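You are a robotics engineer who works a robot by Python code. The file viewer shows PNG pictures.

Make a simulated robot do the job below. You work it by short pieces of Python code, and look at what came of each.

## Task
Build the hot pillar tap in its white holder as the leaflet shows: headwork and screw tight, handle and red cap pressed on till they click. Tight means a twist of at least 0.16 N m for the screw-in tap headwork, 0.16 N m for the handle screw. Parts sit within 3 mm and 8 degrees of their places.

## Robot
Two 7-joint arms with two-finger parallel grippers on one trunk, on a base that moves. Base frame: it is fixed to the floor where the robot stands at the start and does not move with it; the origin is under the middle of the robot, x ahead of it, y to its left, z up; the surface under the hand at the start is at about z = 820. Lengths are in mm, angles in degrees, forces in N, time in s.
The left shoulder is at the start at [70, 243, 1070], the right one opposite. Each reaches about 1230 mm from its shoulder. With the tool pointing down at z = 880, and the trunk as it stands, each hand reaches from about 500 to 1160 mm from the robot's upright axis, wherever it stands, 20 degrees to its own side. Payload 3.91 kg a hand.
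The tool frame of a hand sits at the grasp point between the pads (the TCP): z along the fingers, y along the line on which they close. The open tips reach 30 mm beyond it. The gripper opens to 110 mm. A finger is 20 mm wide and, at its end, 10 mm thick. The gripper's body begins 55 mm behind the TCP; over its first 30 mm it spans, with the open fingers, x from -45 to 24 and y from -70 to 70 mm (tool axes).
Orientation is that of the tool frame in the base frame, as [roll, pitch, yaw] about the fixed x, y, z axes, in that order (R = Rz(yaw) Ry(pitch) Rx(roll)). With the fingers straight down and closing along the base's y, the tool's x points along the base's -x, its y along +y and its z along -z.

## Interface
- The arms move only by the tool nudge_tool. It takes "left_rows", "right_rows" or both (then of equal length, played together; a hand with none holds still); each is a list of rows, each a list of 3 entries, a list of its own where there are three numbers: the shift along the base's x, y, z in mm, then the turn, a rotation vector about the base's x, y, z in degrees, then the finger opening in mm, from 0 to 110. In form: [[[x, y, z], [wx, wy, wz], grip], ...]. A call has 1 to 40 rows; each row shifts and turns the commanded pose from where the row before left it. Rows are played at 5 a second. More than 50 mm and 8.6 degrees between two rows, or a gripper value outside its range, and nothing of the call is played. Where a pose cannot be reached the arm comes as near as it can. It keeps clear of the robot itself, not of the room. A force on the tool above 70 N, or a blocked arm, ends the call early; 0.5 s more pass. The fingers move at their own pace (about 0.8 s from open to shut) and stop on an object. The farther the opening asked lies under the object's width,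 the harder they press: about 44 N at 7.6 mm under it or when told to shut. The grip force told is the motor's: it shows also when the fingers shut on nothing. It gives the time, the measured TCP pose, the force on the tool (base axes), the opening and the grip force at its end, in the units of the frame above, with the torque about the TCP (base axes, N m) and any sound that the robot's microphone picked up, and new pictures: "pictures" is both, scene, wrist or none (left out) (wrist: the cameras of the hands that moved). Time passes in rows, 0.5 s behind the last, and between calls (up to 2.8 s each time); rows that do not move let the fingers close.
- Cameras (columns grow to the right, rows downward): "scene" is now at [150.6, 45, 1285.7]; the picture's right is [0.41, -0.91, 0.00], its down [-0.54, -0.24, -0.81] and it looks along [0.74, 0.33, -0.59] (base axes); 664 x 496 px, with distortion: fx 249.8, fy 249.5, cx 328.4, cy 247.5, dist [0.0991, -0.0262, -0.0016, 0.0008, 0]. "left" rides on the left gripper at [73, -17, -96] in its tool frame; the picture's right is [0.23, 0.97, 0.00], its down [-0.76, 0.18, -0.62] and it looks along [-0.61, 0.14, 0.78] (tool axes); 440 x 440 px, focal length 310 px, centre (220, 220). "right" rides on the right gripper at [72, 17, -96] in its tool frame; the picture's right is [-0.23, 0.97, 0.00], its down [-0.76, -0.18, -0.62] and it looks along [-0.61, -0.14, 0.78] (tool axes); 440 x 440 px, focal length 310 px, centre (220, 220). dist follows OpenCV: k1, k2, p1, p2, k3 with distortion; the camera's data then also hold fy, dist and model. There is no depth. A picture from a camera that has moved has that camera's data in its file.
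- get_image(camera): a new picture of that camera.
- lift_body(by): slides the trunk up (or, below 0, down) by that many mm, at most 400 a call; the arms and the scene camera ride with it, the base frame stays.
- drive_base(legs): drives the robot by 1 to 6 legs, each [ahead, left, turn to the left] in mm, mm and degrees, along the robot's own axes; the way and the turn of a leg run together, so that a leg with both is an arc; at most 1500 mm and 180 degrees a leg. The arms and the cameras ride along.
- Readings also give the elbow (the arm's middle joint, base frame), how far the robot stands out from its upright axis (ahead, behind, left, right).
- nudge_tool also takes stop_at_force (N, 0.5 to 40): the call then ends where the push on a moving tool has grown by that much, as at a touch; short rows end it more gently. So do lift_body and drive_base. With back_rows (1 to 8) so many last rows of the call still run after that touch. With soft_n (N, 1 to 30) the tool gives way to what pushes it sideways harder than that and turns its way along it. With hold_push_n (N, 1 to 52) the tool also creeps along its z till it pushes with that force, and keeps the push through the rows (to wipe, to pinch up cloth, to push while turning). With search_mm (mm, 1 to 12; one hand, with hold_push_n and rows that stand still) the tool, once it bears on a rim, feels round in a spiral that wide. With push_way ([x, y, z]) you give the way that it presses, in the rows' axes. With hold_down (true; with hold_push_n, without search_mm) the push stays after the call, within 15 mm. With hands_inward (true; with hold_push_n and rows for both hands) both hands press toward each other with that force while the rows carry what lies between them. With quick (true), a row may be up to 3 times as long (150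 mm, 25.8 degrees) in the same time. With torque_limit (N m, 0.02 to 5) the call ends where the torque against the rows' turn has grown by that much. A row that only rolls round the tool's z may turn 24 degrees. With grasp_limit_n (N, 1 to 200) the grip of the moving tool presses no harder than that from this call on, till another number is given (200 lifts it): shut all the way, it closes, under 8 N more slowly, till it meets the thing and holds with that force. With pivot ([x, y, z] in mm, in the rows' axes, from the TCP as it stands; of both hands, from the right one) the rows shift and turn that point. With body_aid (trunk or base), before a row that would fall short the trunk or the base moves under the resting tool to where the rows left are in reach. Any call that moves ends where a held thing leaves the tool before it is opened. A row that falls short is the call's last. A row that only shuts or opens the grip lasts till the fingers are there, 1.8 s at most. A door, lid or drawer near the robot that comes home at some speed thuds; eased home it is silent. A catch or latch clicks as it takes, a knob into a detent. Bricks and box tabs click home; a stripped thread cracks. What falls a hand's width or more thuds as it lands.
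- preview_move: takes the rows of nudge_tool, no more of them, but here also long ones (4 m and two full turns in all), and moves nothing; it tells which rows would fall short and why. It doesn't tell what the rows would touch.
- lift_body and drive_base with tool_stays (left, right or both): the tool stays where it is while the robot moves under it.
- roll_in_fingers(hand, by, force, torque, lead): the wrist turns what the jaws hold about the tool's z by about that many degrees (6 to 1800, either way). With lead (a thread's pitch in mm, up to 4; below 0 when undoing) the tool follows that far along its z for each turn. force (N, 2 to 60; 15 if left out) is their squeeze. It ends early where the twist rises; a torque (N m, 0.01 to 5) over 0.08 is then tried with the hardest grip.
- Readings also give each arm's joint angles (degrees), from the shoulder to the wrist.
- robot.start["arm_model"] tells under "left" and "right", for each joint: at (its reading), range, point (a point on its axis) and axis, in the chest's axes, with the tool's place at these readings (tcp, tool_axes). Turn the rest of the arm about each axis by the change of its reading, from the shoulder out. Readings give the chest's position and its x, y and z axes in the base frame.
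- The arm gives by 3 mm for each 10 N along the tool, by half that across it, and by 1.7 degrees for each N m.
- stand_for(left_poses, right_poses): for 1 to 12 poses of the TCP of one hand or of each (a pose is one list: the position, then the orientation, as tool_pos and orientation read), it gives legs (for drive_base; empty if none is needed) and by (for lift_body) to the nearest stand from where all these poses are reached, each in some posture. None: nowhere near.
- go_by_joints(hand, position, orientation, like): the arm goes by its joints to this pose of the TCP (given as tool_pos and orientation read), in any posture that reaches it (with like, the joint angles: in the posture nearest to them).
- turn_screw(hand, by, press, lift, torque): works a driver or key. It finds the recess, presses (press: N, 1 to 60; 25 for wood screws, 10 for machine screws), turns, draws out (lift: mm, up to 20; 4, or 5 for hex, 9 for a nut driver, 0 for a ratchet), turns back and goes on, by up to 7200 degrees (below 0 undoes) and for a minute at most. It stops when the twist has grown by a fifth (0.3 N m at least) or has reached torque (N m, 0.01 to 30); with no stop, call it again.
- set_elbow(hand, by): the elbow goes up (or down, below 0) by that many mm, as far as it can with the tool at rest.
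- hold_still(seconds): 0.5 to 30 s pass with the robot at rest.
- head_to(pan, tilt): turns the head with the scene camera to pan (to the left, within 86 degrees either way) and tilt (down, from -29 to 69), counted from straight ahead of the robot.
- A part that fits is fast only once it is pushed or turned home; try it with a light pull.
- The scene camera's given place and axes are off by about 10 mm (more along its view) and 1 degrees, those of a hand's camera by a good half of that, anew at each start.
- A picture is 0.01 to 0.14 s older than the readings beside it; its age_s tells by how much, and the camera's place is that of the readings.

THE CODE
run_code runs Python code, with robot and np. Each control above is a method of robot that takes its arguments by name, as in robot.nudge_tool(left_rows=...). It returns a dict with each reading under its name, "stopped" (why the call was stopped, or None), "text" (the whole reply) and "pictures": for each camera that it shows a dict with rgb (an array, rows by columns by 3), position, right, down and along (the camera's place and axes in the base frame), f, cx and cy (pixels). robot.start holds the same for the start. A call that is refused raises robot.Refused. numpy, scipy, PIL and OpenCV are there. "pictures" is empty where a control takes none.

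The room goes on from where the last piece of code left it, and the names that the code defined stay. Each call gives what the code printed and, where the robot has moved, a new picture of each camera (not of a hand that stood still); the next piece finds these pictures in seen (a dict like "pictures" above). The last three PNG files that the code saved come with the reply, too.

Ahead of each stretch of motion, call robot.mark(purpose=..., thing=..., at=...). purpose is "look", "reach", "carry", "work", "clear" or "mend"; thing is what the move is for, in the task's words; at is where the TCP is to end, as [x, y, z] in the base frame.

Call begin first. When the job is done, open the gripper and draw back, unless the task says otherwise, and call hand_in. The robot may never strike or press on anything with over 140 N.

Request:
begin()

```text
The code runs in /workdir/runs/start0.
clock: 0.0
left_tool_pos: [453.0, 542.9, 1186.6]
left_orientation: [-179.9, -0.1, -179.9]
left_wrist_force: [0.0, 0.0, 0.0]
left_wrist_torque: [0.02, 0.0, 0.02]
left_opening: 109.9
left_grip_force: 0.0
left_joint angles: [28.4, 117.3, -5.9, 122.0, 123.4, -96.7, 25.7]
left_elbow: [-15.0, 725.7, 1301.4]
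right_tool_pos: [740.2, 9.2, 1154.8]
right_orientation: [-179.9, 0.1, 179.9]
right_wrist_force: [0.5, -0.3, -0.1]
right_wrist_torque: [-0.01, 0.03, 0.02]
right_opening: 110.0
right_grip_force: 0.0
right_joint angles: [95.3, 22.7, -65.9, 94.8, -82.6, 115.3, -105.2]
right_elbow: [576.7, -421.9, 1132.8]
trunk travel left (down, up): [-515.0, 425.0]
robot x, y, heading: [1.0, 0.2, -0.1]
stands out: [796.0, 270.0, 827.0, 507.0]
chest position: [8.2, 3.9, 1068.5]
chest axes: [[1.0, 0.0, -0.0072], [0.0, 1.0, -0.0034], [0.0072, 0.0034, 1.0]]
head pan, tilt: [24.0, 35.6]
at 0 s; pictures: scene, right, left
```

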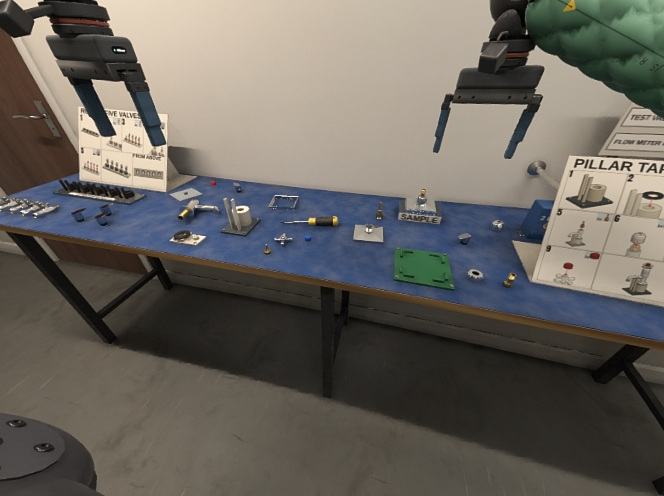

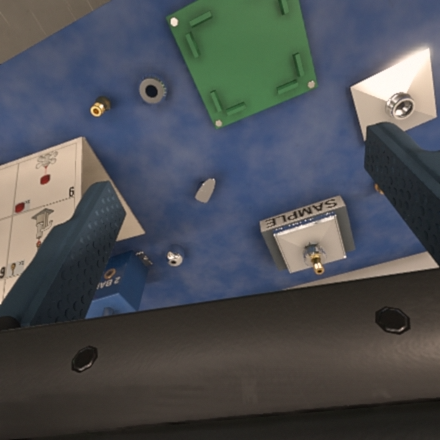

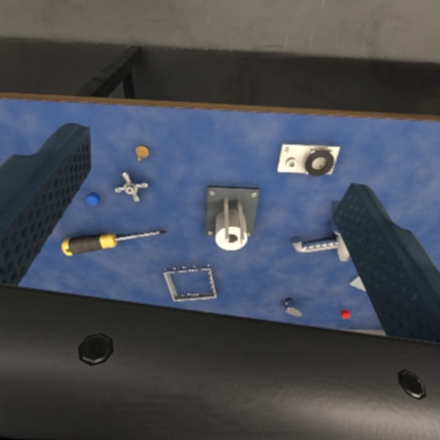

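```python
import numpy as np, cv2
from PIL import Image
print(robot.start.keys())
print(robot.start['text'])
print(robot.start['arm_model'])
for k,v in robot.start['pictures'].items():
    print(k,{a:b for a,b in v.items() if a!='rgb'}, v['rgb'].shape)
def crop(p,box,s=4,name='c.png'):
    rgb=p['rgb'] if isinstance(p,dict) else p
    x0,y0,x1,y1=box
    im=Image.fromarray(np.asarray(rgb).astype(np.uint8)[y0:y1,x0:x1]).resize((int((x1-x0)*s),int((y1-y0)*s)),Image.BICUBIC)
    im.save(name)
P=robot.start['pictures']
crop(P['scene'],(500,130,664,320),5,'a.png')
crop(P['scene'],(150,165,350,275),6,'b.png')
crop(P['left'],(40,110,400,340),3,'c.png')
```

```text
dict_keys(['stopped', 'text', 'clock', 'left_tool_pos', 'left_orientation', 'left_wrist_force', 'left_wrist_torque', 'left_opening', 'left_grip_force', 'left_joint angles', 'left_elbow', 'right_tool_pos', 'right_orientation', 'right_wrist_force', 'right_wrist_torque', 'right_opening', 'right_grip_force', 'right_joint angles', 'right_elbow', 'trunk travel left (down, up)', 'robot x, y, heading', 'stands out', 'chest position', 'chest axes', 'head pan, tilt', 'pictures', 'arm_model'])
clock: 0.0
left_tool_pos: [453.0, 542.9, 1186.6]
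left_orientation: [-179.9, -0.1, -179.9]
left_wrist_force: [0.0, 0.0, 0.0]
left_wrist_torque: [0.02, 0.0, 0.02]
left_opening: 109.9
left_grip_force: 0.0
left_joint angles: [28.4, 117.3, -5.9, 122.0, 123.4, -96.7, 25.7]
left_elbow: [-15.0, 725.7, 1301.4]
right_tool_pos: [740.2, 9.2, 1154.8]
right_orientation: [-179.9, 0.1, 179.9]
right_wrist_force: [0.5, -0.3, -0.1]
right_wrist_torque: [-0.01, 0.03, 0.02]
right_opening: 110.0
right_grip_force: 0.0
right_joint angles: [95.3, 22.7, -65.9, 94.8, -82.6, 115.3, -105.2]
right_elbow: [576.7, -421.9, 1132.8]
trunk travel left (down, up): [-515.0, 425.0]
robot x, y, heading: [1.0, 0.2, -0.1]
stands out: [796.0, 270.0, 827.0, 507.0]
chest position: [8.2, 3.9, 1068.5]
chest axes: [[1.0, 0.0, -0.0072], [0.0, 1.0, -0.0034], [0.0072, 0.0034, 1.0]]
head pan, tilt: [24.0, 35.6]
{'left': {'at': [28.44, 117.25, -5.91, 121.97, 123.35, -96.65, 25.69], 'range': [[-66.0, 170.0], [-23.0, 147.0], [-147.0, 147.0], [2.0, 144.0], [-164.0, 164.0], [-115.0, 115.0], [-172.0, 172.0]], 'point': [[62.3, 152.3, 1.7], [62.3, 238.9, 2.0], [26.5, 382.9, 67.5], [-23.2, 720.6, 235.4], [130.6, 680.6, 275.9], [433.9, 534.3, 318.4], [434.6, 534.6, 263.5]], 'axis': [[0.0, -1.0, -0.0034], [0.8759, -0.0016, 0.4825], [0.221, -0.8876, -0.4041], [0.3364, 0.4583, -0.8227], [-0.8936, 0.4311, -0.1252], [-0.4333, -0.9012, -0.0108], [-0.0132, -0.0057, 0.9999]], 'slides': [False, False, False, False, False, False, False], 'tcp': [436.4, 535.3, 128.5], 'tool_axes': [[-0.9999, -0.0001, -0.0132], [-0.0002, 1.0, 0.0057], [0.0132, 0.0057, -0.9999]]}, 'right': {'at': [95.31, 22.67, -65.93, 94.83, -82.59, 115.26, -105.18], 'range': [[-66.0, 170.0], [-23.0, 147.0], [-147.0, 147.0], [2.0, 144.0], [-164.0, 164.0], [-115.0, 115.0], [-172.0, 172.0]], 'point': [[62.3, -159.5, 0.6], [62.3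, -246.1, 0.4], [211.3, -308.7, 15.1], [570.4, -423.5, 65.8], [642.2, -296.1, 140.0], [720.7, -0.6, 287.5], [721.4, -0.3, 232.5]], 'axis': [[0.0, -1.0, -0.0034], [0.0996, 0.0033, -0.995], [0.9181, -0.3857, 0.0906], [-0.2474, -0.3794, 0.8915], [0.2311, 0.8705, 0.4346], [-0.965, 0.262, -0.0116], [0.0135, 0.0055, -0.9999]], 'slides': [False, False, False, False, False, False, False], 'tcp': [723.2, 0.5, 97.5], 'tool_axes': [[-0.9999, 0.0, -0.0135], [0.0, 1.0, 0.0055], [0.0135, 0.0055, -0.9999]]}}
scene {'position': array([ 150.6,   45. , 1285.7]), 'right': array([ 4.062e-01, -9.138e-01,  2.000e-04]), 'down': array([-0.5375, -0.2391, -0.8087]), 'along': array([ 0.739 ,  0.3284, -0.5883]), 'f': 249.8, 'cx': 328.4, 'cy': 247.5, 'fy': 249.5, 'dist': array([ 0.0991, -0.0262, -0.0016,  0.0008,  0.    ]), 'model': 'radial', 'age_s': 0.083} (496, 664, 3)
right {'position': array([ 668.1,   23.7, 1251.2]), 'right': array([ 2.273e-01,  9.738e-01, -7.000e-04]), 'down': array([ 0.7622, -0.1774,  0.6226]), 'along': array([ 0.6062, -0.1421, -0.7826]), 'f': 310.0, 'cx': 220.0, 'cy': 220.0, 'age_s': 0.098} (440, 440, 3)
left {'position': array([ 383. ,  527.9, 1283.6]), 'right': array([-2.280e-01,  9.737e-01,  1.000e-04]), 'down': array([0.7626, 0.1785, 0.6219]), 'along': array([ 0.6054,  0.1419, -0.7832]), 'f': 310.0, 'cx': 220.0, 'cy': 220.0, 'age_s': 0.07} (440, 440, 3)
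at 0 s; pictures: a.png, b.png, c.png
```

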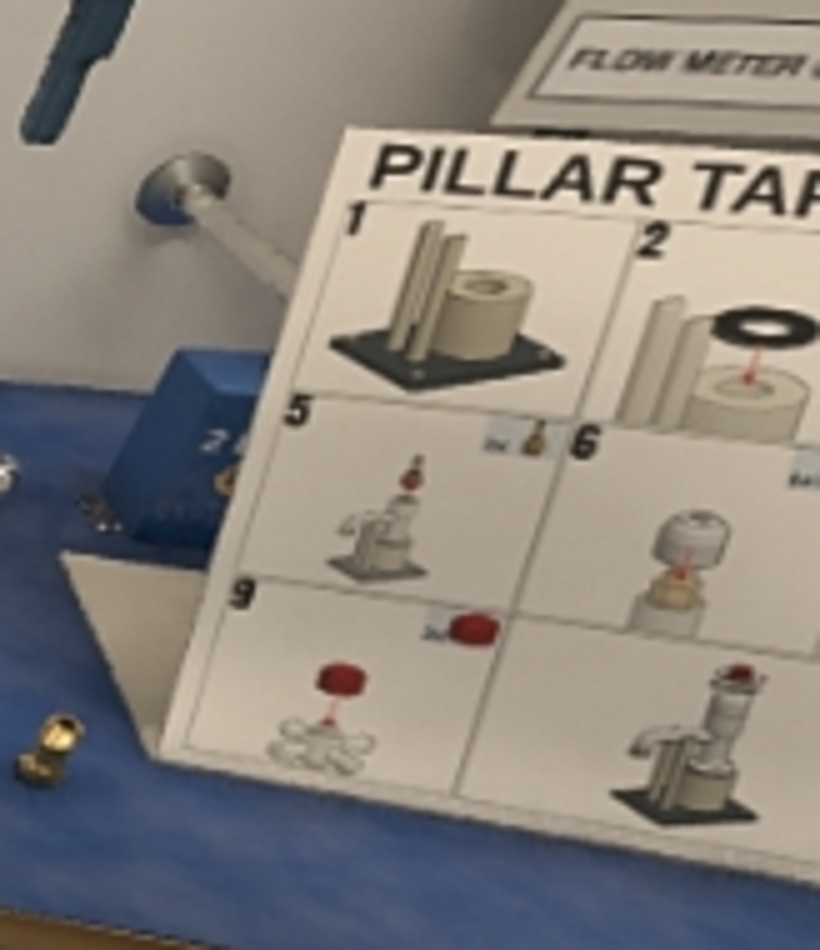

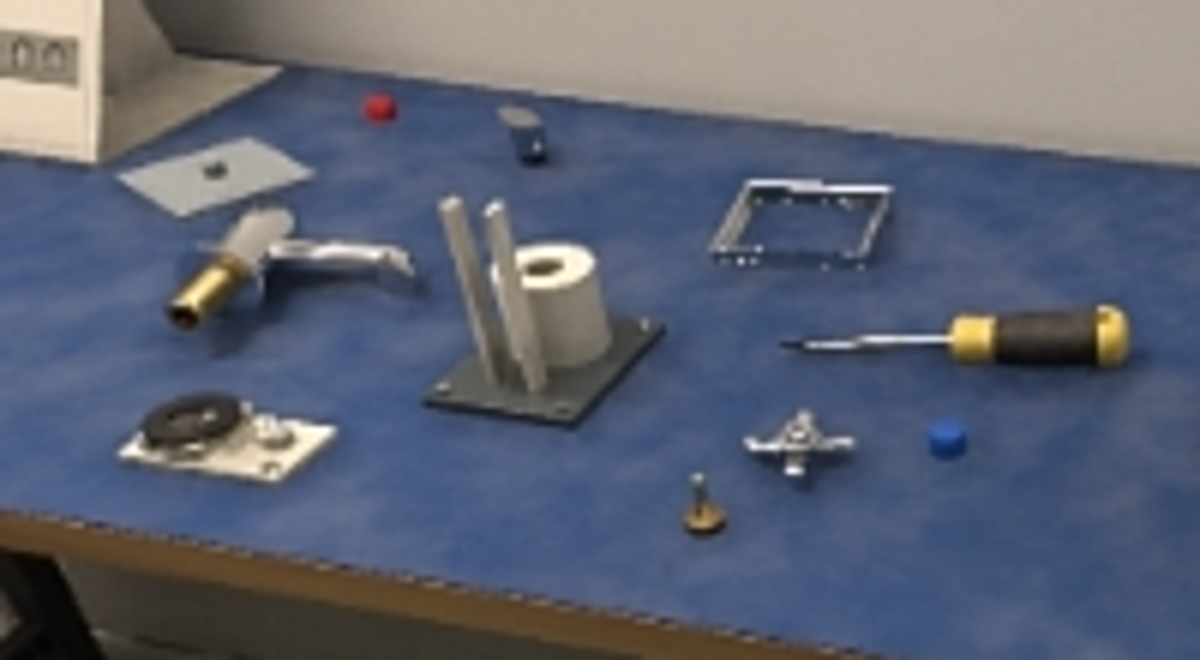

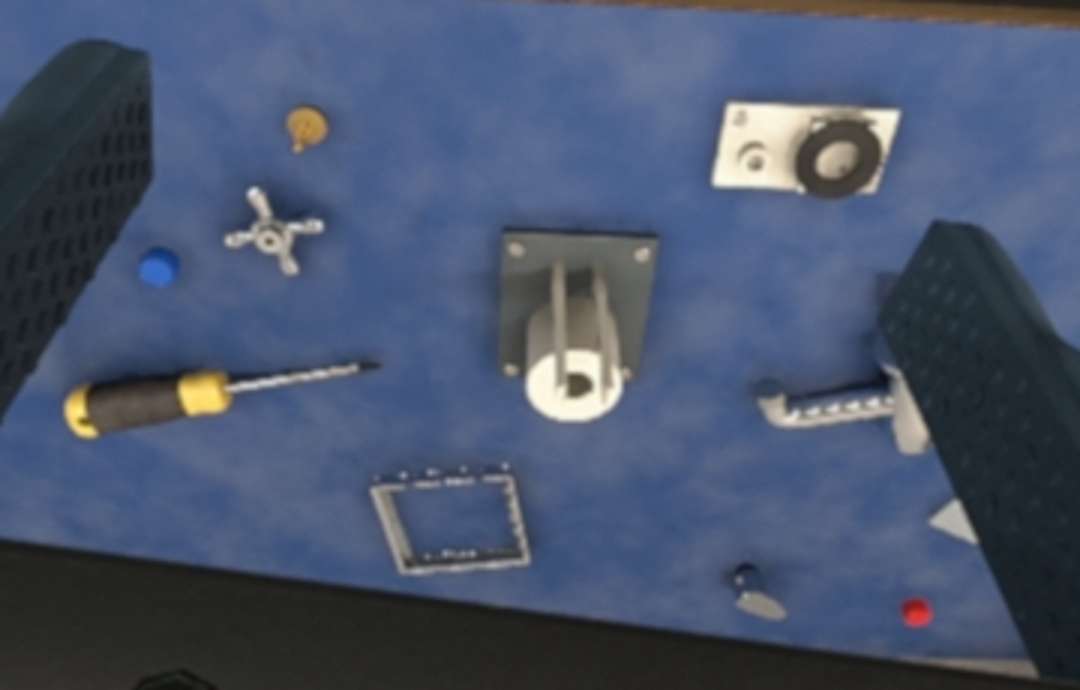

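```python
robot.mark(purpose="look", thing="leaflet", at=[740.2,9.2,1154.8])
r=robot.head_to(pan=-5, tilt=30)
print(r['text'])
S1=r['pictures']['scene']
print({a:b for a,b in S1.items() if a!='rgb'})
crop(S1,(400,140,664,340),5,'a.png')
```

```text
clock: 1.3
left_tool_pos: [453.3, 543.0, 1186.2]
left_orientation: [-179.9, -0.1, -179.9]
left_wrist_force: [-0.1, 0.8, 0.6]
left_wrist_torque: [0.0, 0.01, 0.0]
left_opening: 109.9
left_grip_force: 0.0
left_joint angles: [28.4, 117.2, -5.9, 121.9, 123.4, -96.7, 25.7]
left_elbow: [-13.2, 725.5, 1301.9]
right_tool_pos: [740.4, 9.6, 1154.9]
right_orientation: [-179.9, 0.0, 179.9]
right_wrist_force: [0.0, 0.4, 0.5]
right_wrist_torque: [-0.03, 0.0, 0.03]
right_opening: 110.0
right_grip_force: 0.1
right_joint angles: [95.3, 22.6, -66.0, 94.8, -82.6, 115.3, -105.2]
right_elbow: [580.6, -419.0, 1132.8]
trunk travel left (down, up): [-515.0, 425.0]
robot x, y, heading: [1.0, 0.2, -0.1]
stands out: [796.0, 270.0, 827.0, 507.0]
chest position: [8.1, 3.9, 1068.5]
chest axes: [[1.0, 0.0, -0.0071], [0.0, 1.0, -0.0034], [0.0071, 0.0034, 1.0]]
head pan, tilt: [-4.9, 30.0]
{'position': array([ 162.4,   -4.4, 1295.8]), 'right': array([-0.0854, -0.9963,  0.004 ]), 'down': array([-0.5039,  0.0398, -0.8628]), 'along': array([ 0.8595, -0.0757, -0.5055]), 'f': 249.8, 'cx': 328.4, 'cy': 247.5, 'fy': 249.5, 'dist': array([ 0.0991, -0.0262, -0.0016,  0.0008,  0.    ]), 'model': 'radial', 'age_s': 0.085}
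at 1 s; pictures: scene, a.png
```

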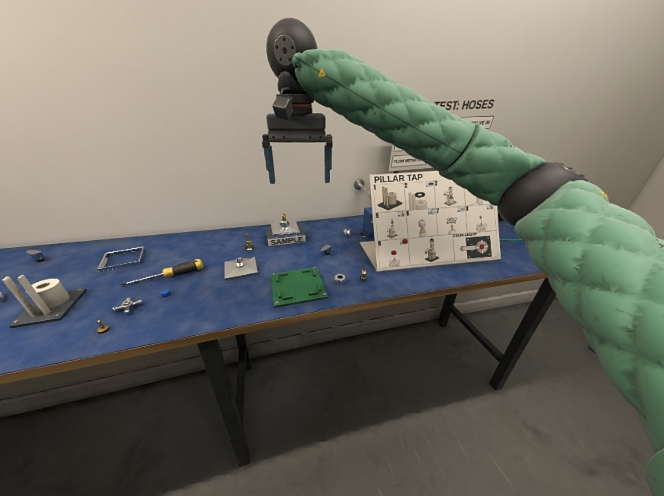

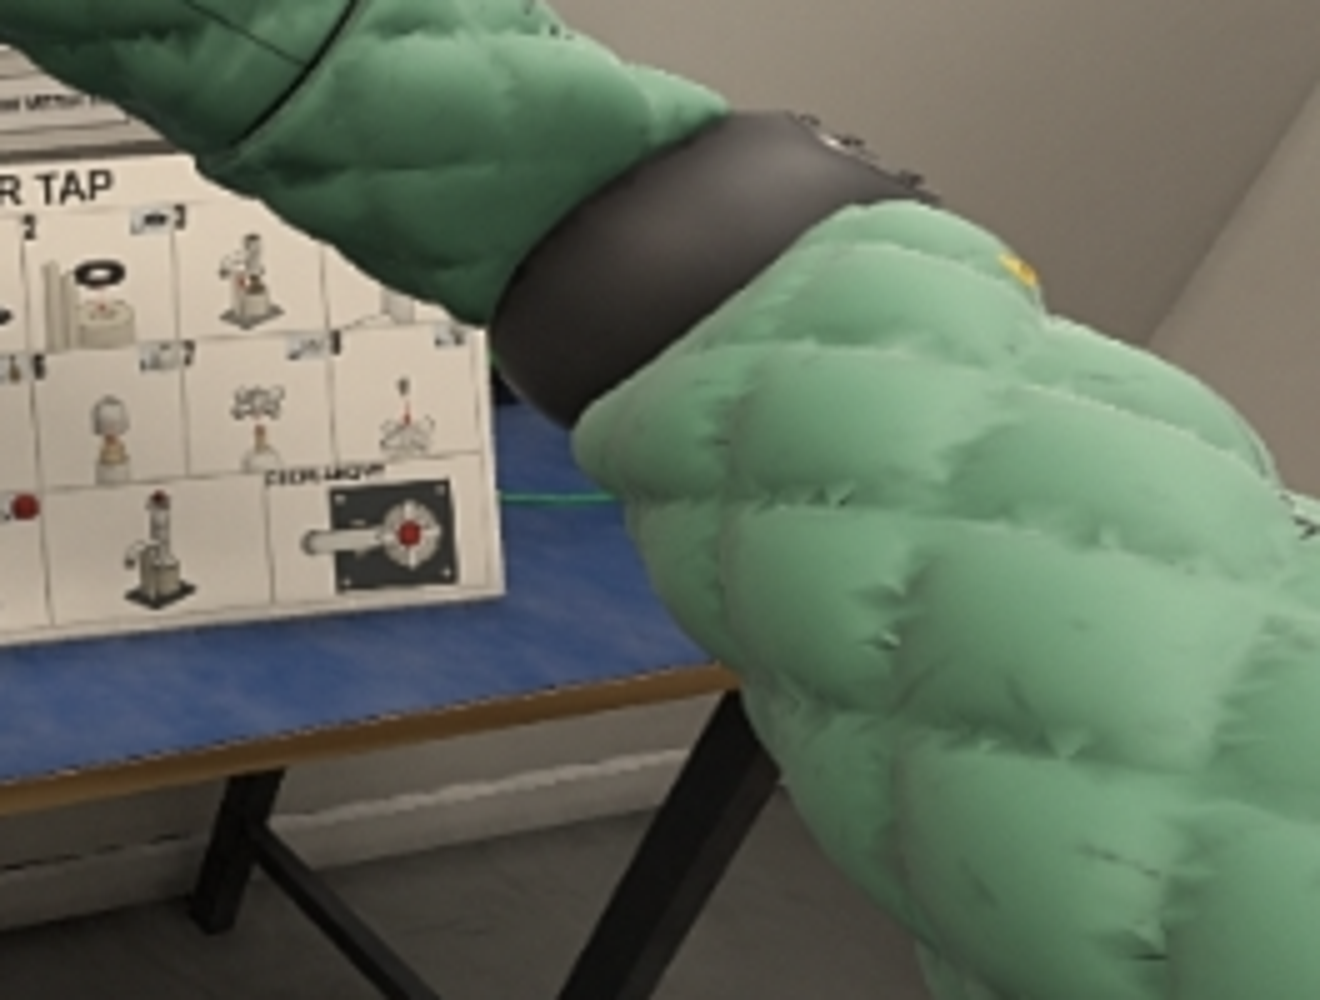

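```python
def avg(cam,n=6):
    ims=[]
    for i in range(n):
        r=robot.get_image(camera=cam)
        p=r['pictures'][cam]
        ims.append(p['rgb'].astype(float))
    p=dict(p); p['rgb']=np.mean(ims,0).round().astype(np.uint8)
    return p
def ray(p,u,v):
    if 'dist' in p:
        K=np.array([[p['f'],0,p['cx']],[0,p.get('fy',p['f']),p['cy']],[0,0,1]])
        x,y=cv2.undistortPoints(np.array([[[u,v]]],float),K,np.array(p['dist'],float))[0,0]
    else:
        x,y=(u-p['cx'])/p['f'],(v-p['cy'])/p['f']
    d=np.array(p['along'])+x*np.array(p['right'])+y*np.array(p['down'])
    return np.array(p['position'],float),d/np.linalg.norm(d)
def onz(p,u,v,z=820):
    o,d=ray(p,u,v); return o+d*(z-o[2])/d[2]
def proj(p,X):
    X=np.atleast_2d(np.array(X,float))-np.array(p['position'])
    Rm=np.array([p['right'],p['down'],p['along']]); c=X@Rm.T
    K=np.array([[p['f'],0,p['cx']],[0,p.get('fy',p['f']),p['cy']],[0,0,1]])
    uv,_=cv2.projectPoints(c,np.zeros(3),np.zeros(3),K,np.array(p.get('dist',np.zeros(5)),float))
    return uv[:,0]
def tri(obs):
    A=np.zeros((3,3));b=np.zeros(3);rs=[]
    for p,u,v in obs:
        o,d=ray(p,u,v);M=np.eye(3)-np.outer(d,d);A+=M;b+=M@o;rs.append((o,M))
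    X=np.linalg.solve(A,b)
    return X,[round(float(np.linalg.norm(M@(X-o))),2) for o,M in rs]
np.set_printoptions(precision=2,suppress=True)
S1=avg('scene')
crop(S1,(364,168,508,276),9,'a.png')
crop(S1,(210,195,380,315),7,'b.png')
R0=avg('right'); L0=avg('left')
crop(R0,(0,0,440,340),3,'c.png')
S0=P['scene']
for n,(u,v) in dict(holder=(243,222),washer=(182,238),body=(192,210),redcap=(213,183),lever=(238,189),screw=(186,194),jumper=(267,252),handle=(283,240),blue=(308,239),driver=(322,222),frame=(284,202),headw=(379,218),plate=(369,233),sample=(420,215),green=(423,267),knob=(476,275),brass=(509,284),dome=(497,228),l2=(464,240),leaf=(531,282),e1=(150,250),e2=(600,330)).items():
    print(n,onz(S0,u,v))
print(robot.get_image(camera='scene')['text'])
```

```text
holder [753.26 652.71 820.  ]
washer [589.82 759.89 820.  ]
body [745.88 885.57 820.  ]
redcap [ 987.3  1014.42  820.  ]
lever [982.2  865.64 820.  ]
screw [ 843.38 1022.95  820.  ]
jumper [637.19 467.91 820.  ]
handle [713.15 458.69 820.  ]
blue [751.95 386.4  820.  ]
driver [871.97 391.38 820.  ]
frame [956.37 606.83 820.  ]
headw [985.07 207.88 820.  ]
plate [869.53 212.06 820.  ]
sample [1067.88   72.86  820.  ]
green [758.25  22.68 820.  ]
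knob [ 781.08 -107.22  820.  ]
brass [ 777.04 -179.18  820.  ]
dome [1070.66 -173.06  820.  ]
l2 [949.64 -76.75 820.  ]
leaf [ 807.66 -228.02  820.  ]
e1 [505.09 789.31 820.  ]
e2 [ 697.   -325.33  820.  ]
taken
at 1 s; pictures: a.png, b.png, c.png
```

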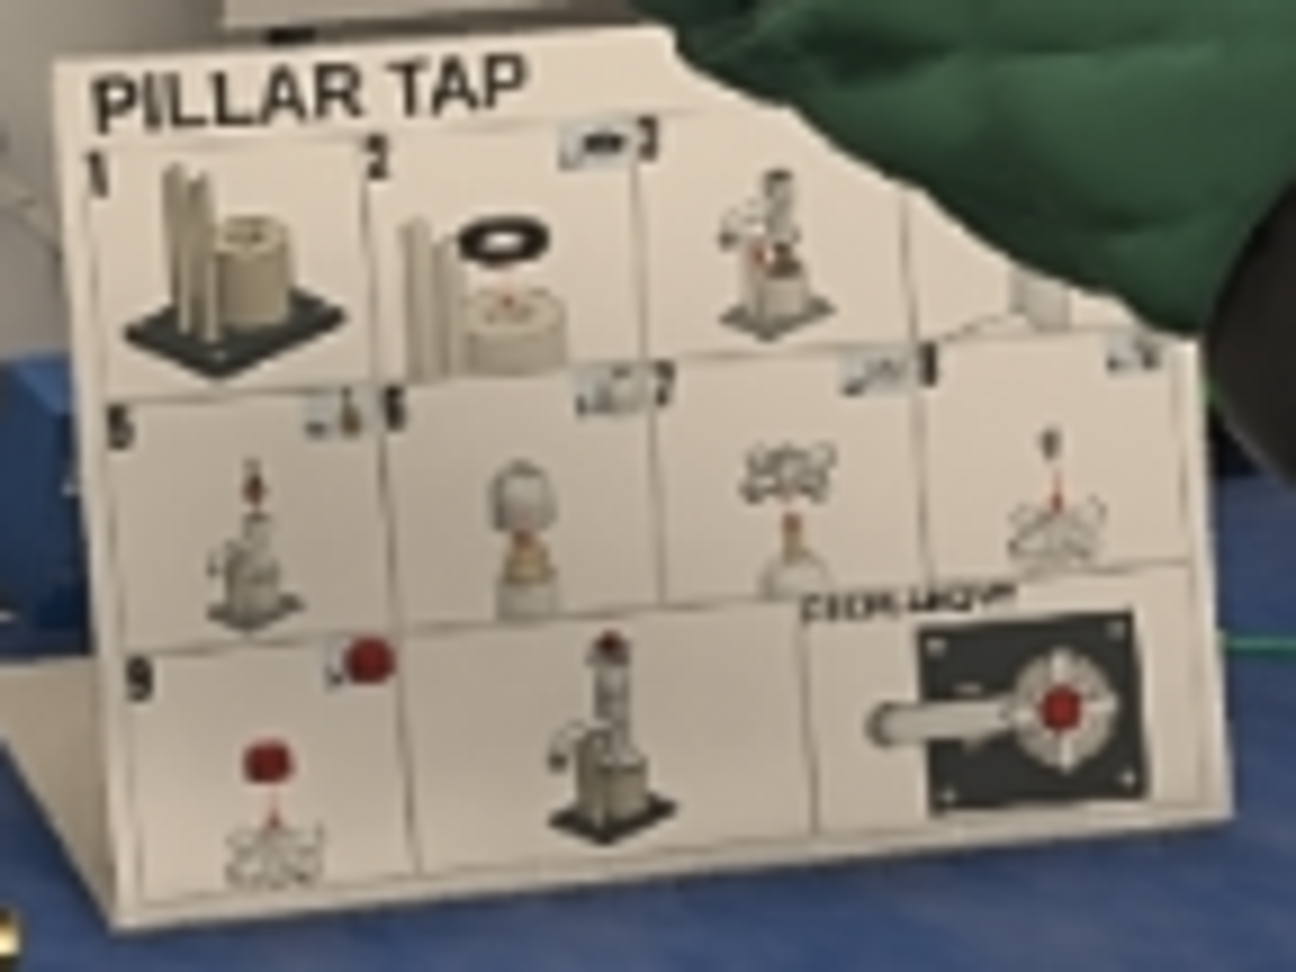

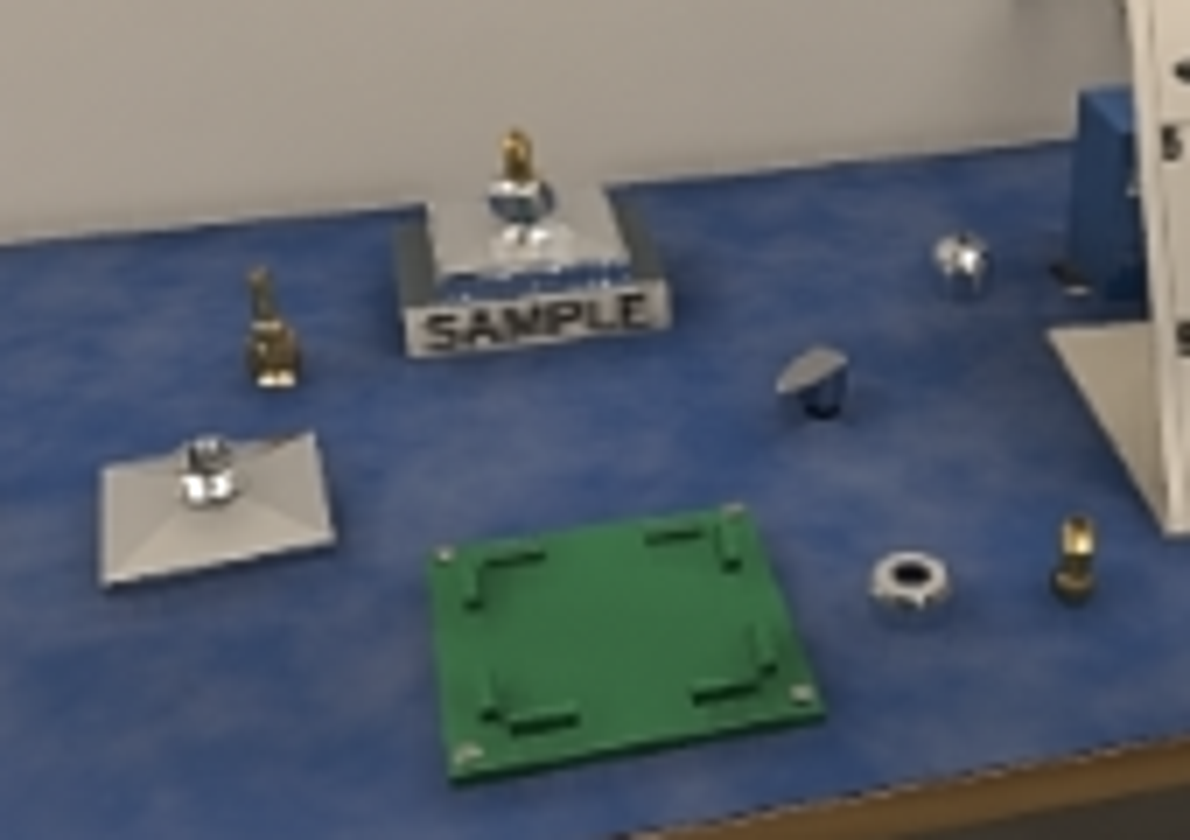

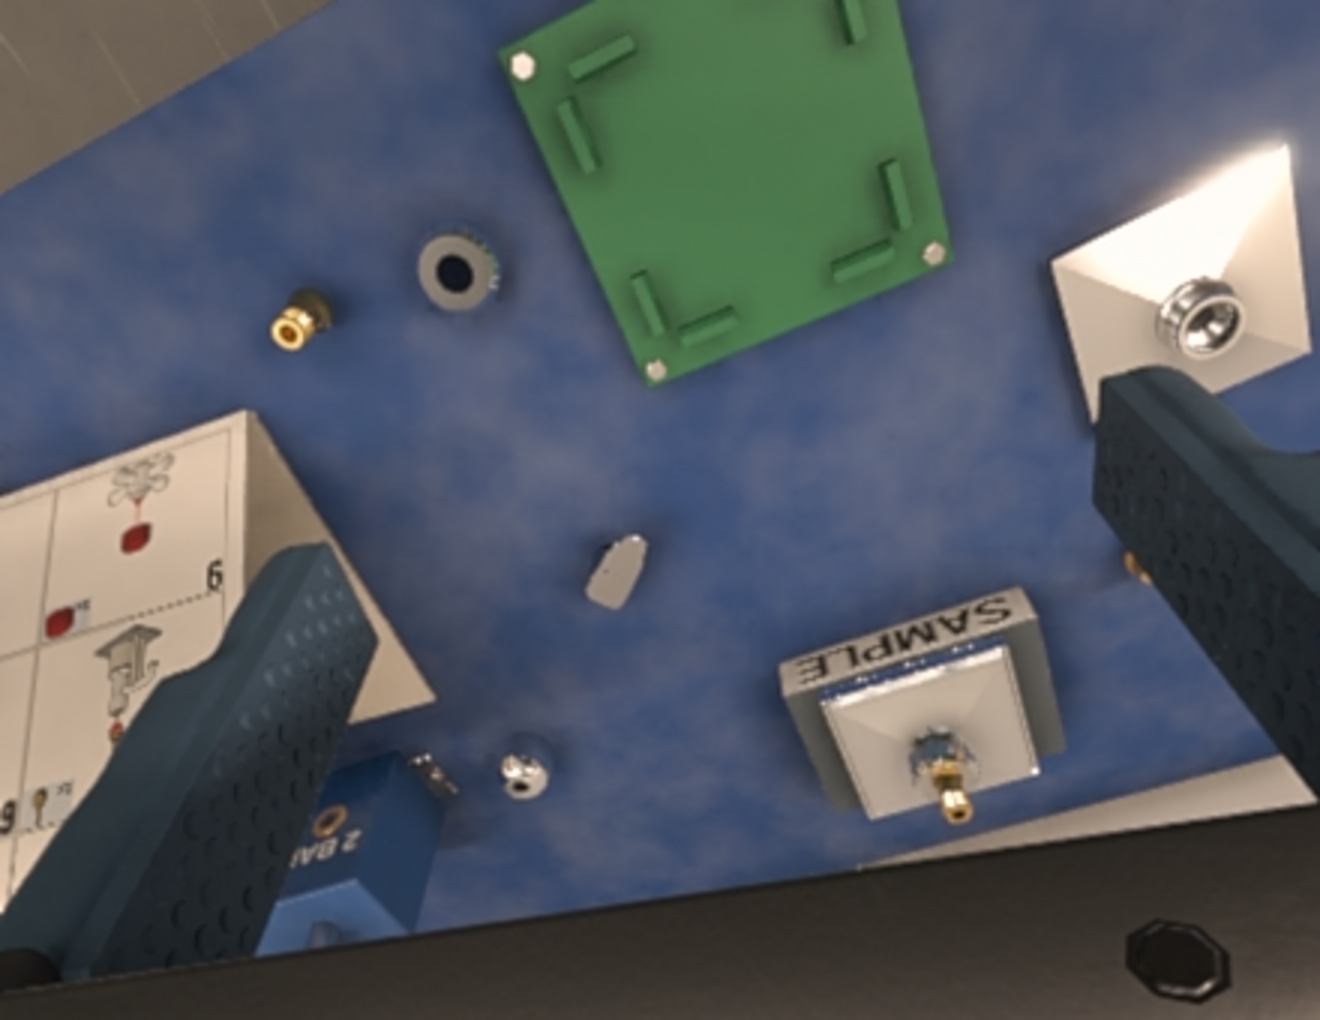

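```python
from scipy.spatial.transform import Rotation as Rot
def sb(x,y): return (150+x/6-0.5,165+y/6-0.5)
def lb(x,y): return (40+x/3-0.5,110+y/3-0.5)
pairs=dict(hole=((543,265),(574,384)),postL=((451,202),(608,397)),postR=((495,207),(561,395)),c_fr=((575,424),(503,231)),c_fl=((424,403),(658,236)),red=((380,105),(916,613)),blue=((947,436),(158,268)),handle=((798,432),(270,241)),jump=((704,517),(307,126)),jtop=((698,476),(298,149)),wash=((192,420),(838,158)),screw=((272,424),(756,162)),tip=((781,346),(380,366)),btop=((272,212),(912,450)))
for k,(a,b) in pairs.items():
    print(k,*tri([(S0,*sb(*a)),(L0,*lb(*b))]))
dn=[180,0,190]
print(robot.stand_for(left_poses=[[590,760,870]+dn,[746,886,860]+dn,[987,1014,855]+dn,[753,653,1040]+dn],right_poses=[[637,468,865]+dn,[985,208,870]+dn,[1070,-173,860]+dn,[753,653,1040]+dn,[753,653,1190]+dn]))
```

```text
hole [722.16 624.21 891.54] [3.37, 3.37]
postL [677.49 628.91 947.56] [2.35, 2.35]
postR [682.74 606.29 946.79] [2.82, 2.82]
c_fr [665.44 570.18 835.61] [2.2, 2.2]
c_fl [648.05 656.39 836.48] [2.23, 2.23]
red [931.06 955.29 850.65] [5.52, 5.52]
blue [734.45 379.96 837.77] [1.98, 1.98]
handle [692.26 444.77 848.86] [1.46, 1.46]
jump [624.27 457.63 836.01] [1.16, 1.16]
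jtop [625.33 457.84 860.07] [1.37, 1.37]
wash [571.37 727.9  852.2 ] [1.43, 1.43]
screw [582.81 686.94 853.79] [1.77, 1.77]
tip [781.43 514.8  835.97] [2.07, 2.07]
btop [745.9  853.24 867.67] [1.96, 1.96]
{'stopped': None, 'text': 'legs: [[225.0, 225.0, 0.0]]\nby: 100.0', 'legs': [[225.0, 225.0, 0.0]], 'by': 100.0, 'pictures': {}}
at 1 s; pictures: scene
```

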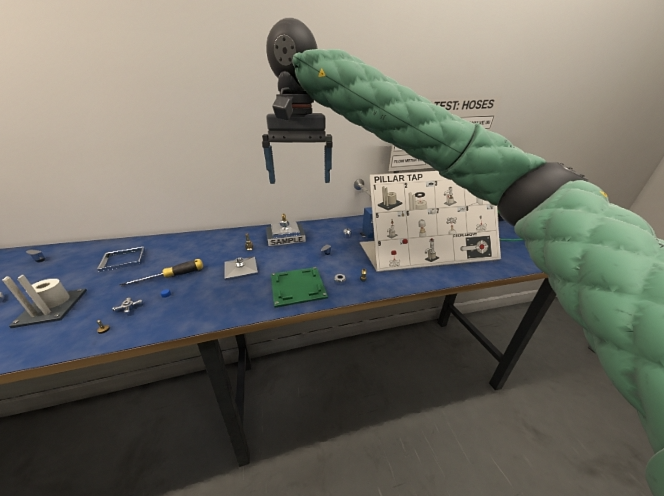

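```python
from scipy.optimize import least_squares
AM=robot.start['arm_model']
def fk(hand,q):
    m=AM[hand]; T=np.eye(4); pts=[]
    for i in range(7):
        p=np.array(m['point'][i]); pts.append(T[:3,:3]@p+T[:3,3])
        a=np.array(m['axis'][i]);a=a/np.linalg.norm(a)
        Rm=Rot.from_rotvec(a*np.radians(q[i]-m['at'][i])).as_matrix()
        E=np.eye(4);E[:3,:3]=Rm;E[:3,3]=p-Rm@p;T=T@E
    return T[:3,:3]@np.array(m['tcp'])+T[:3,3], T[:3,:3]@np.array(m['tool_axes']).T, np.array(pts)
def eul(o): return Rot.from_euler('xyz',o,degrees=True).as_matrix()
def toe(Rm): return Rot.from_matrix(Rm).as_euler('xyz',degrees=True)
def rv(v): return Rot.from_rotvec(np.radians(np.array(v,float))).as_matrix()
def Rz(a): return rv([0,0,a])
RD=np.diag([-1.,1,-1])
def down(yaw,tilt=0):
    # tilt>0: fingers lean forward (away from the camera side)
    return Rz(yaw)@rv([0,-tilt,0])@RD
def ik(hand,pos,Rm,stand,q0=None,n=1,w=0.02):
    x,y,h,z=stand
    C=Rz(h)@np.array(robot.start['chest axes']).T; c=np.array([x,y,z])+Rz(h)@np.array([7,3.7,0])
    pl=C.T@(np.array(pos)-c); Rl=C.T@Rm
    rg=np.array(AM[hand]['range']); mid=rg.mean(1); hw=(rg[:,1]-rg[:,0])/2
    def f(q):
        p,Rr,_=fk(hand,q)
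        return np.r_[(p-pl),Rot.from_matrix(Rr@Rl.T).as_rotvec()*300, w*50*((q-mid)/hw)**3]
    q0=np.array(AM[hand]['at'] if q0 is None else q0,float)
    s=least_squares(f,np.clip(q0,rg[:,0]+1,rg[:,1]-1),bounds=(rg[:,0],rg[:,1]),max_nfev=80)
    p,Rr,pts=fk(hand,s.x)
    return s.x.round(0),round(float(np.linalg.norm(s.fun[:6])),1),round(float(np.min(hw-abs(s.x-mid))),0),(C@pts[3]+c).round(0)
def frame(z,x):
    z=np.array(z,float);z/=np.linalg.norm(z);x=np.array(x,float);x=x-z*(x@z);x/=np.linalg.norm(x)
    return np.column_stack([x,np.cross(z,x),z])
tests=[('left','washer',[571,728,880],down(10)),('left','body',[745,855,860],down(10)),('left','body90',[745,855,860],down(-80)),('left','body-90',[745,855,860],down(100)),
('left','bodyH',[722,624,950],frame(Rz(10)@[0,-1,0],[0,0,1])),('left','bodyH2',[722,624,950],frame(Rz(10)@[0,-1,0],[-1,0,0])),('left','red',[935,960,855],down(10)),('left','top',[722,624,1040],down(10)),('left','drv',[722,624,1190],down(10)),
('right','jumper',[625,458,875],down(30)),('right','head',[970,205,870],down(10)),('right','shroud',[1050,-170,860],down(0)),('right','top',[722,624,1040],down(30)),('right','drv',[722,624,1190],down(30))]
for st in [(80,380,10,1170),(80,380,10,1250),(130,330,10,1200)]:
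    print(st)
    for h,n,p,Rm in tests: print('  ',h,n,*ik(h,p,Rm,st))
```

```text
(80, 380, 10, 1170)
   left washer [ 71.  63. -82. 133.  78. -89.  69.] 0.0 11.0 [ 282. 1137. 1086.]
   left body [ 69.  59. -76. 106.  79. -89.  46.] 0.0 26.0 [ 320. 1118. 1068.]
   left body90 [ 81.  59. -91. 106.  83. -82. -43.] 0.0 33.0 [ 328. 1123. 1121.]
   left body-90 [-59. 135.  32. 106. 105. -52. 135.] 0.0 7.0 [ 396. 1053. 1349.]
   left bodyH [ 21.  34. -20. 111. 118. -62. 119.] 0.0 33.0 [249. 952. 758.]
   left bodyH2 [ 22.  36. -22. 111. 121. -60.  28.] 0.0 33.0 [249. 970. 772.]
   left red [ 66.  41. -61.  69.  69. -95.  22.] 0.0 20.0 [ 440. 1029. 1015.]
   left top [-56. 143.  54. 115. 110. -68.  66.] 0.0 4.0 [ 433.  992. 1408.]
   left drv [-48. 142.  61. 111. 120. -79.  62.] 0.0 5.0 [ 391.  991. 1459.]
   right jumper [  92.   33. -105.  126.  -97.   78. -107.] 0.0 18.0 [ 702.  -24. 1174.]
   right head [  87.   49.  -98.   90.  -92.   80. -139.] 0.0 33.0 [ 635. -156. 1146.]
   right shroud [  82.   60.  -91.   63.  -90.   81. -168.] 0.0 4.0 [ 561. -240. 1127.]
   right top [ 105.   16. -101.  102.  -77.   81. -117.] 0.0 34.0 [ 716.  129. 1302.]
   right drv [ 116.   16.  -98.   98.  -65.   86. -121.] 0.0 29.0 [ 682.  125. 1398.]
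(80, 380, 10, 1250)
   left washer [ 70.  62. -91. 130.  71. -82.  69.] 0.0 14.0 [ 288. 1132. 1154.]
   left body [ 56.  56. -67. 103.  71. -88.  44.] 0.0 27.0 [ 310. 1102. 1076.]
   left body90 [ 44.  51. -49. 103.  64. -97. -50.] 0.1 18.0 [ 298. 1075. 1006.]
   left body-90 [-66. 138.  31. 103. 102. -46. 136.] 0.0 0.0 [ 431. 1041. 1392.]
   left bodyH [ 17.  32. -20. 107. 118. -65. 111.] 0.0 37.0 [222. 931. 814.]
   left bodyH2 [ 16.  31. -19. 107. 117. -66.  22.] 0.0 37.0 [222. 921. 808.]
   left red [ 63.  40. -64.  65.  68. -89.  21.] 0.0 26.0 [ 439. 1019. 1070.]
   left top [-61. 145.  51. 116. 104. -62.  69.] 0.0 2.0 [ 460.  987. 1455.]
   left drv [-52. 143.  57. 114. 115. -73.  64.] 0.0 4.0 [ 412.  994. 1513.]
   right jumper [  83.   33. -106.  123. -106.   77. -107.] 0.0 21.0 [ 699.  -22. 1186.]
   right head [  81.   47.  -97.   87.  -96.   76. -139.] 0.0 33.0 [ 636. -147. 1182.]
   right shroud [  75.   58.  -89.   59.  -91.   76. -169.] 0.0 3.0 [ 567. -228. 1170.]
   right top [  99.   16. -102.  102.  -84.   79. -115.] 0.0 36.0 [ 727.  132. 1323.]
   right drv [ 110.   16. -100.  101.  -71.   83. -118.] 0.0 32.0 [ 702.  126. 1429.]
(130, 330, 10, 1200)
   left washer [ 68.  72. -84. 136.  74. -84.  64.] 0.0 8.0 [ 252. 1110. 1129.]
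   left body [ 64.  65. -74. 109.  77. -86.  42.] 0.0 29.0 [ 306. 1091. 1095.]
   left body90 [ 58.  64. -67. 109.  75. -88. -48.] 0.0 27.0 [ 302. 1087. 1073.]
   left body-90 [-57. 131.  25. 109. 102. -49. 133.] 0.0 9.0 [ 406. 1029. 1375.]
   left bodyH [ 13.  39. -15. 114. 123. -64. 114.] 0.0 30.0 [229. 930. 793.]
   left bodyH2 [ 13.  38. -14. 114. 123. -65.  24.] 0.0 30.0 [229. 926. 789.]
   left red [ 67.  49. -69.  73.  75. -89.  21.] 0.0 26.0 [ 439. 1024. 1067.]
   left top [-52. 138.  47. 122. 107. -64.  66.] 0.0 9.0 [ 437.  978. 1439.]
   left drv [-43. 136.  54. 119. 119. -76.  61.] 0.0 11.0 [ 387.  980. 1486.]
   right jumper [  89.   25. -106.  126. -100.   77.  -98.] 0.0 18.0 [ 771.   -5. 1185.]
   right head [  85.   48.  -98.   96.  -95.   79. -131.] 0.0 36.0 [ 690. -197. 1161.]
   right shroud [  79.   64.  -90.   76.  -92.   79. -158.] 0.0 14.0 [ 581. -315. 1148.]
   right top [ 103.   10. -101.  102.  -79.   79. -110.] 0.0 33.0 [ 769.  133. 1317.]
   right drv [ 115.   11.  -98.   99.  -66.   84. -115.] 0.0 31.0 [ 735.  125. 1421.]
at 1 s; pictures: none, as the robot has not moved
```

```python
robot.mark(purpose="look", thing="leaflet", at=[740.2,9.2,1285])
r=robot.lift_body(by=130)
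r=robot.head_to(pan=16, tilt=22)
print(r['text']); last=r
S2=avg('scene')
print(proj(S2,[[807,-228,825],[870,-600,825],[940,-600,1030]]))
crop(S2,(440,230,664,430),6,'a.png')
L1=avg('left');R1=avg('right')
crop(L1,(0,40,440,340),3,'b.png');crop(R1,(0,0,440,340),3,'c.png')
```

```text
clock: 4.7
left_tool_pos: [452.9, 543.8, 1316.2]
left_orientation: [-179.9, -0.1, -179.9]
left_wrist_force: [0.3, -0.1, 0.7]
left_wrist_torque: [0.0, -0.02, -0.02]
left_opening: 109.9
left_grip_force: 0.0
left_joint angles: [28.7, 117.1, -6.2, 122.1, 123.3, -96.7, 25.8]
left_elbow: [-14.8, 725.5, 1432.0]
right_tool_pos: [740.1, 9.2, 1285.4]
right_orientation: [-179.9, 0.0, 179.9]
right_wrist_force: [-0.1, 0.4, -0.2]
right_wrist_torque: [-0.01, -0.03, 0.0]
right_opening: 110.0
right_grip_force: 0.1
right_joint angles: [95.3, 22.7, -65.9, 95.0, -82.5, 115.3, -105.0]
right_elbow: [577.7, -418.4, 1259.1]
trunk travel left (down, up): [-645.0, 295.0]
robot x, y, heading: [1.0, 0.2, -0.1]
stands out: [796.0, 270.0, 828.0, 507.0]
chest position: [8.3, 4.2, 1199.8]
chest axes: [[1.0, 0.0, -0.0072], [0.0, 1.0, -0.0034], [0.0072, 0.0034, 1.0]]
head pan, tilt: [15.9, 22.0]
[[479.47 374.37]
 [639.89 392.76]
 [654.61 310.94]]
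at 5 s; pictures: scene, right, left, a.png, b.png, c.png
```

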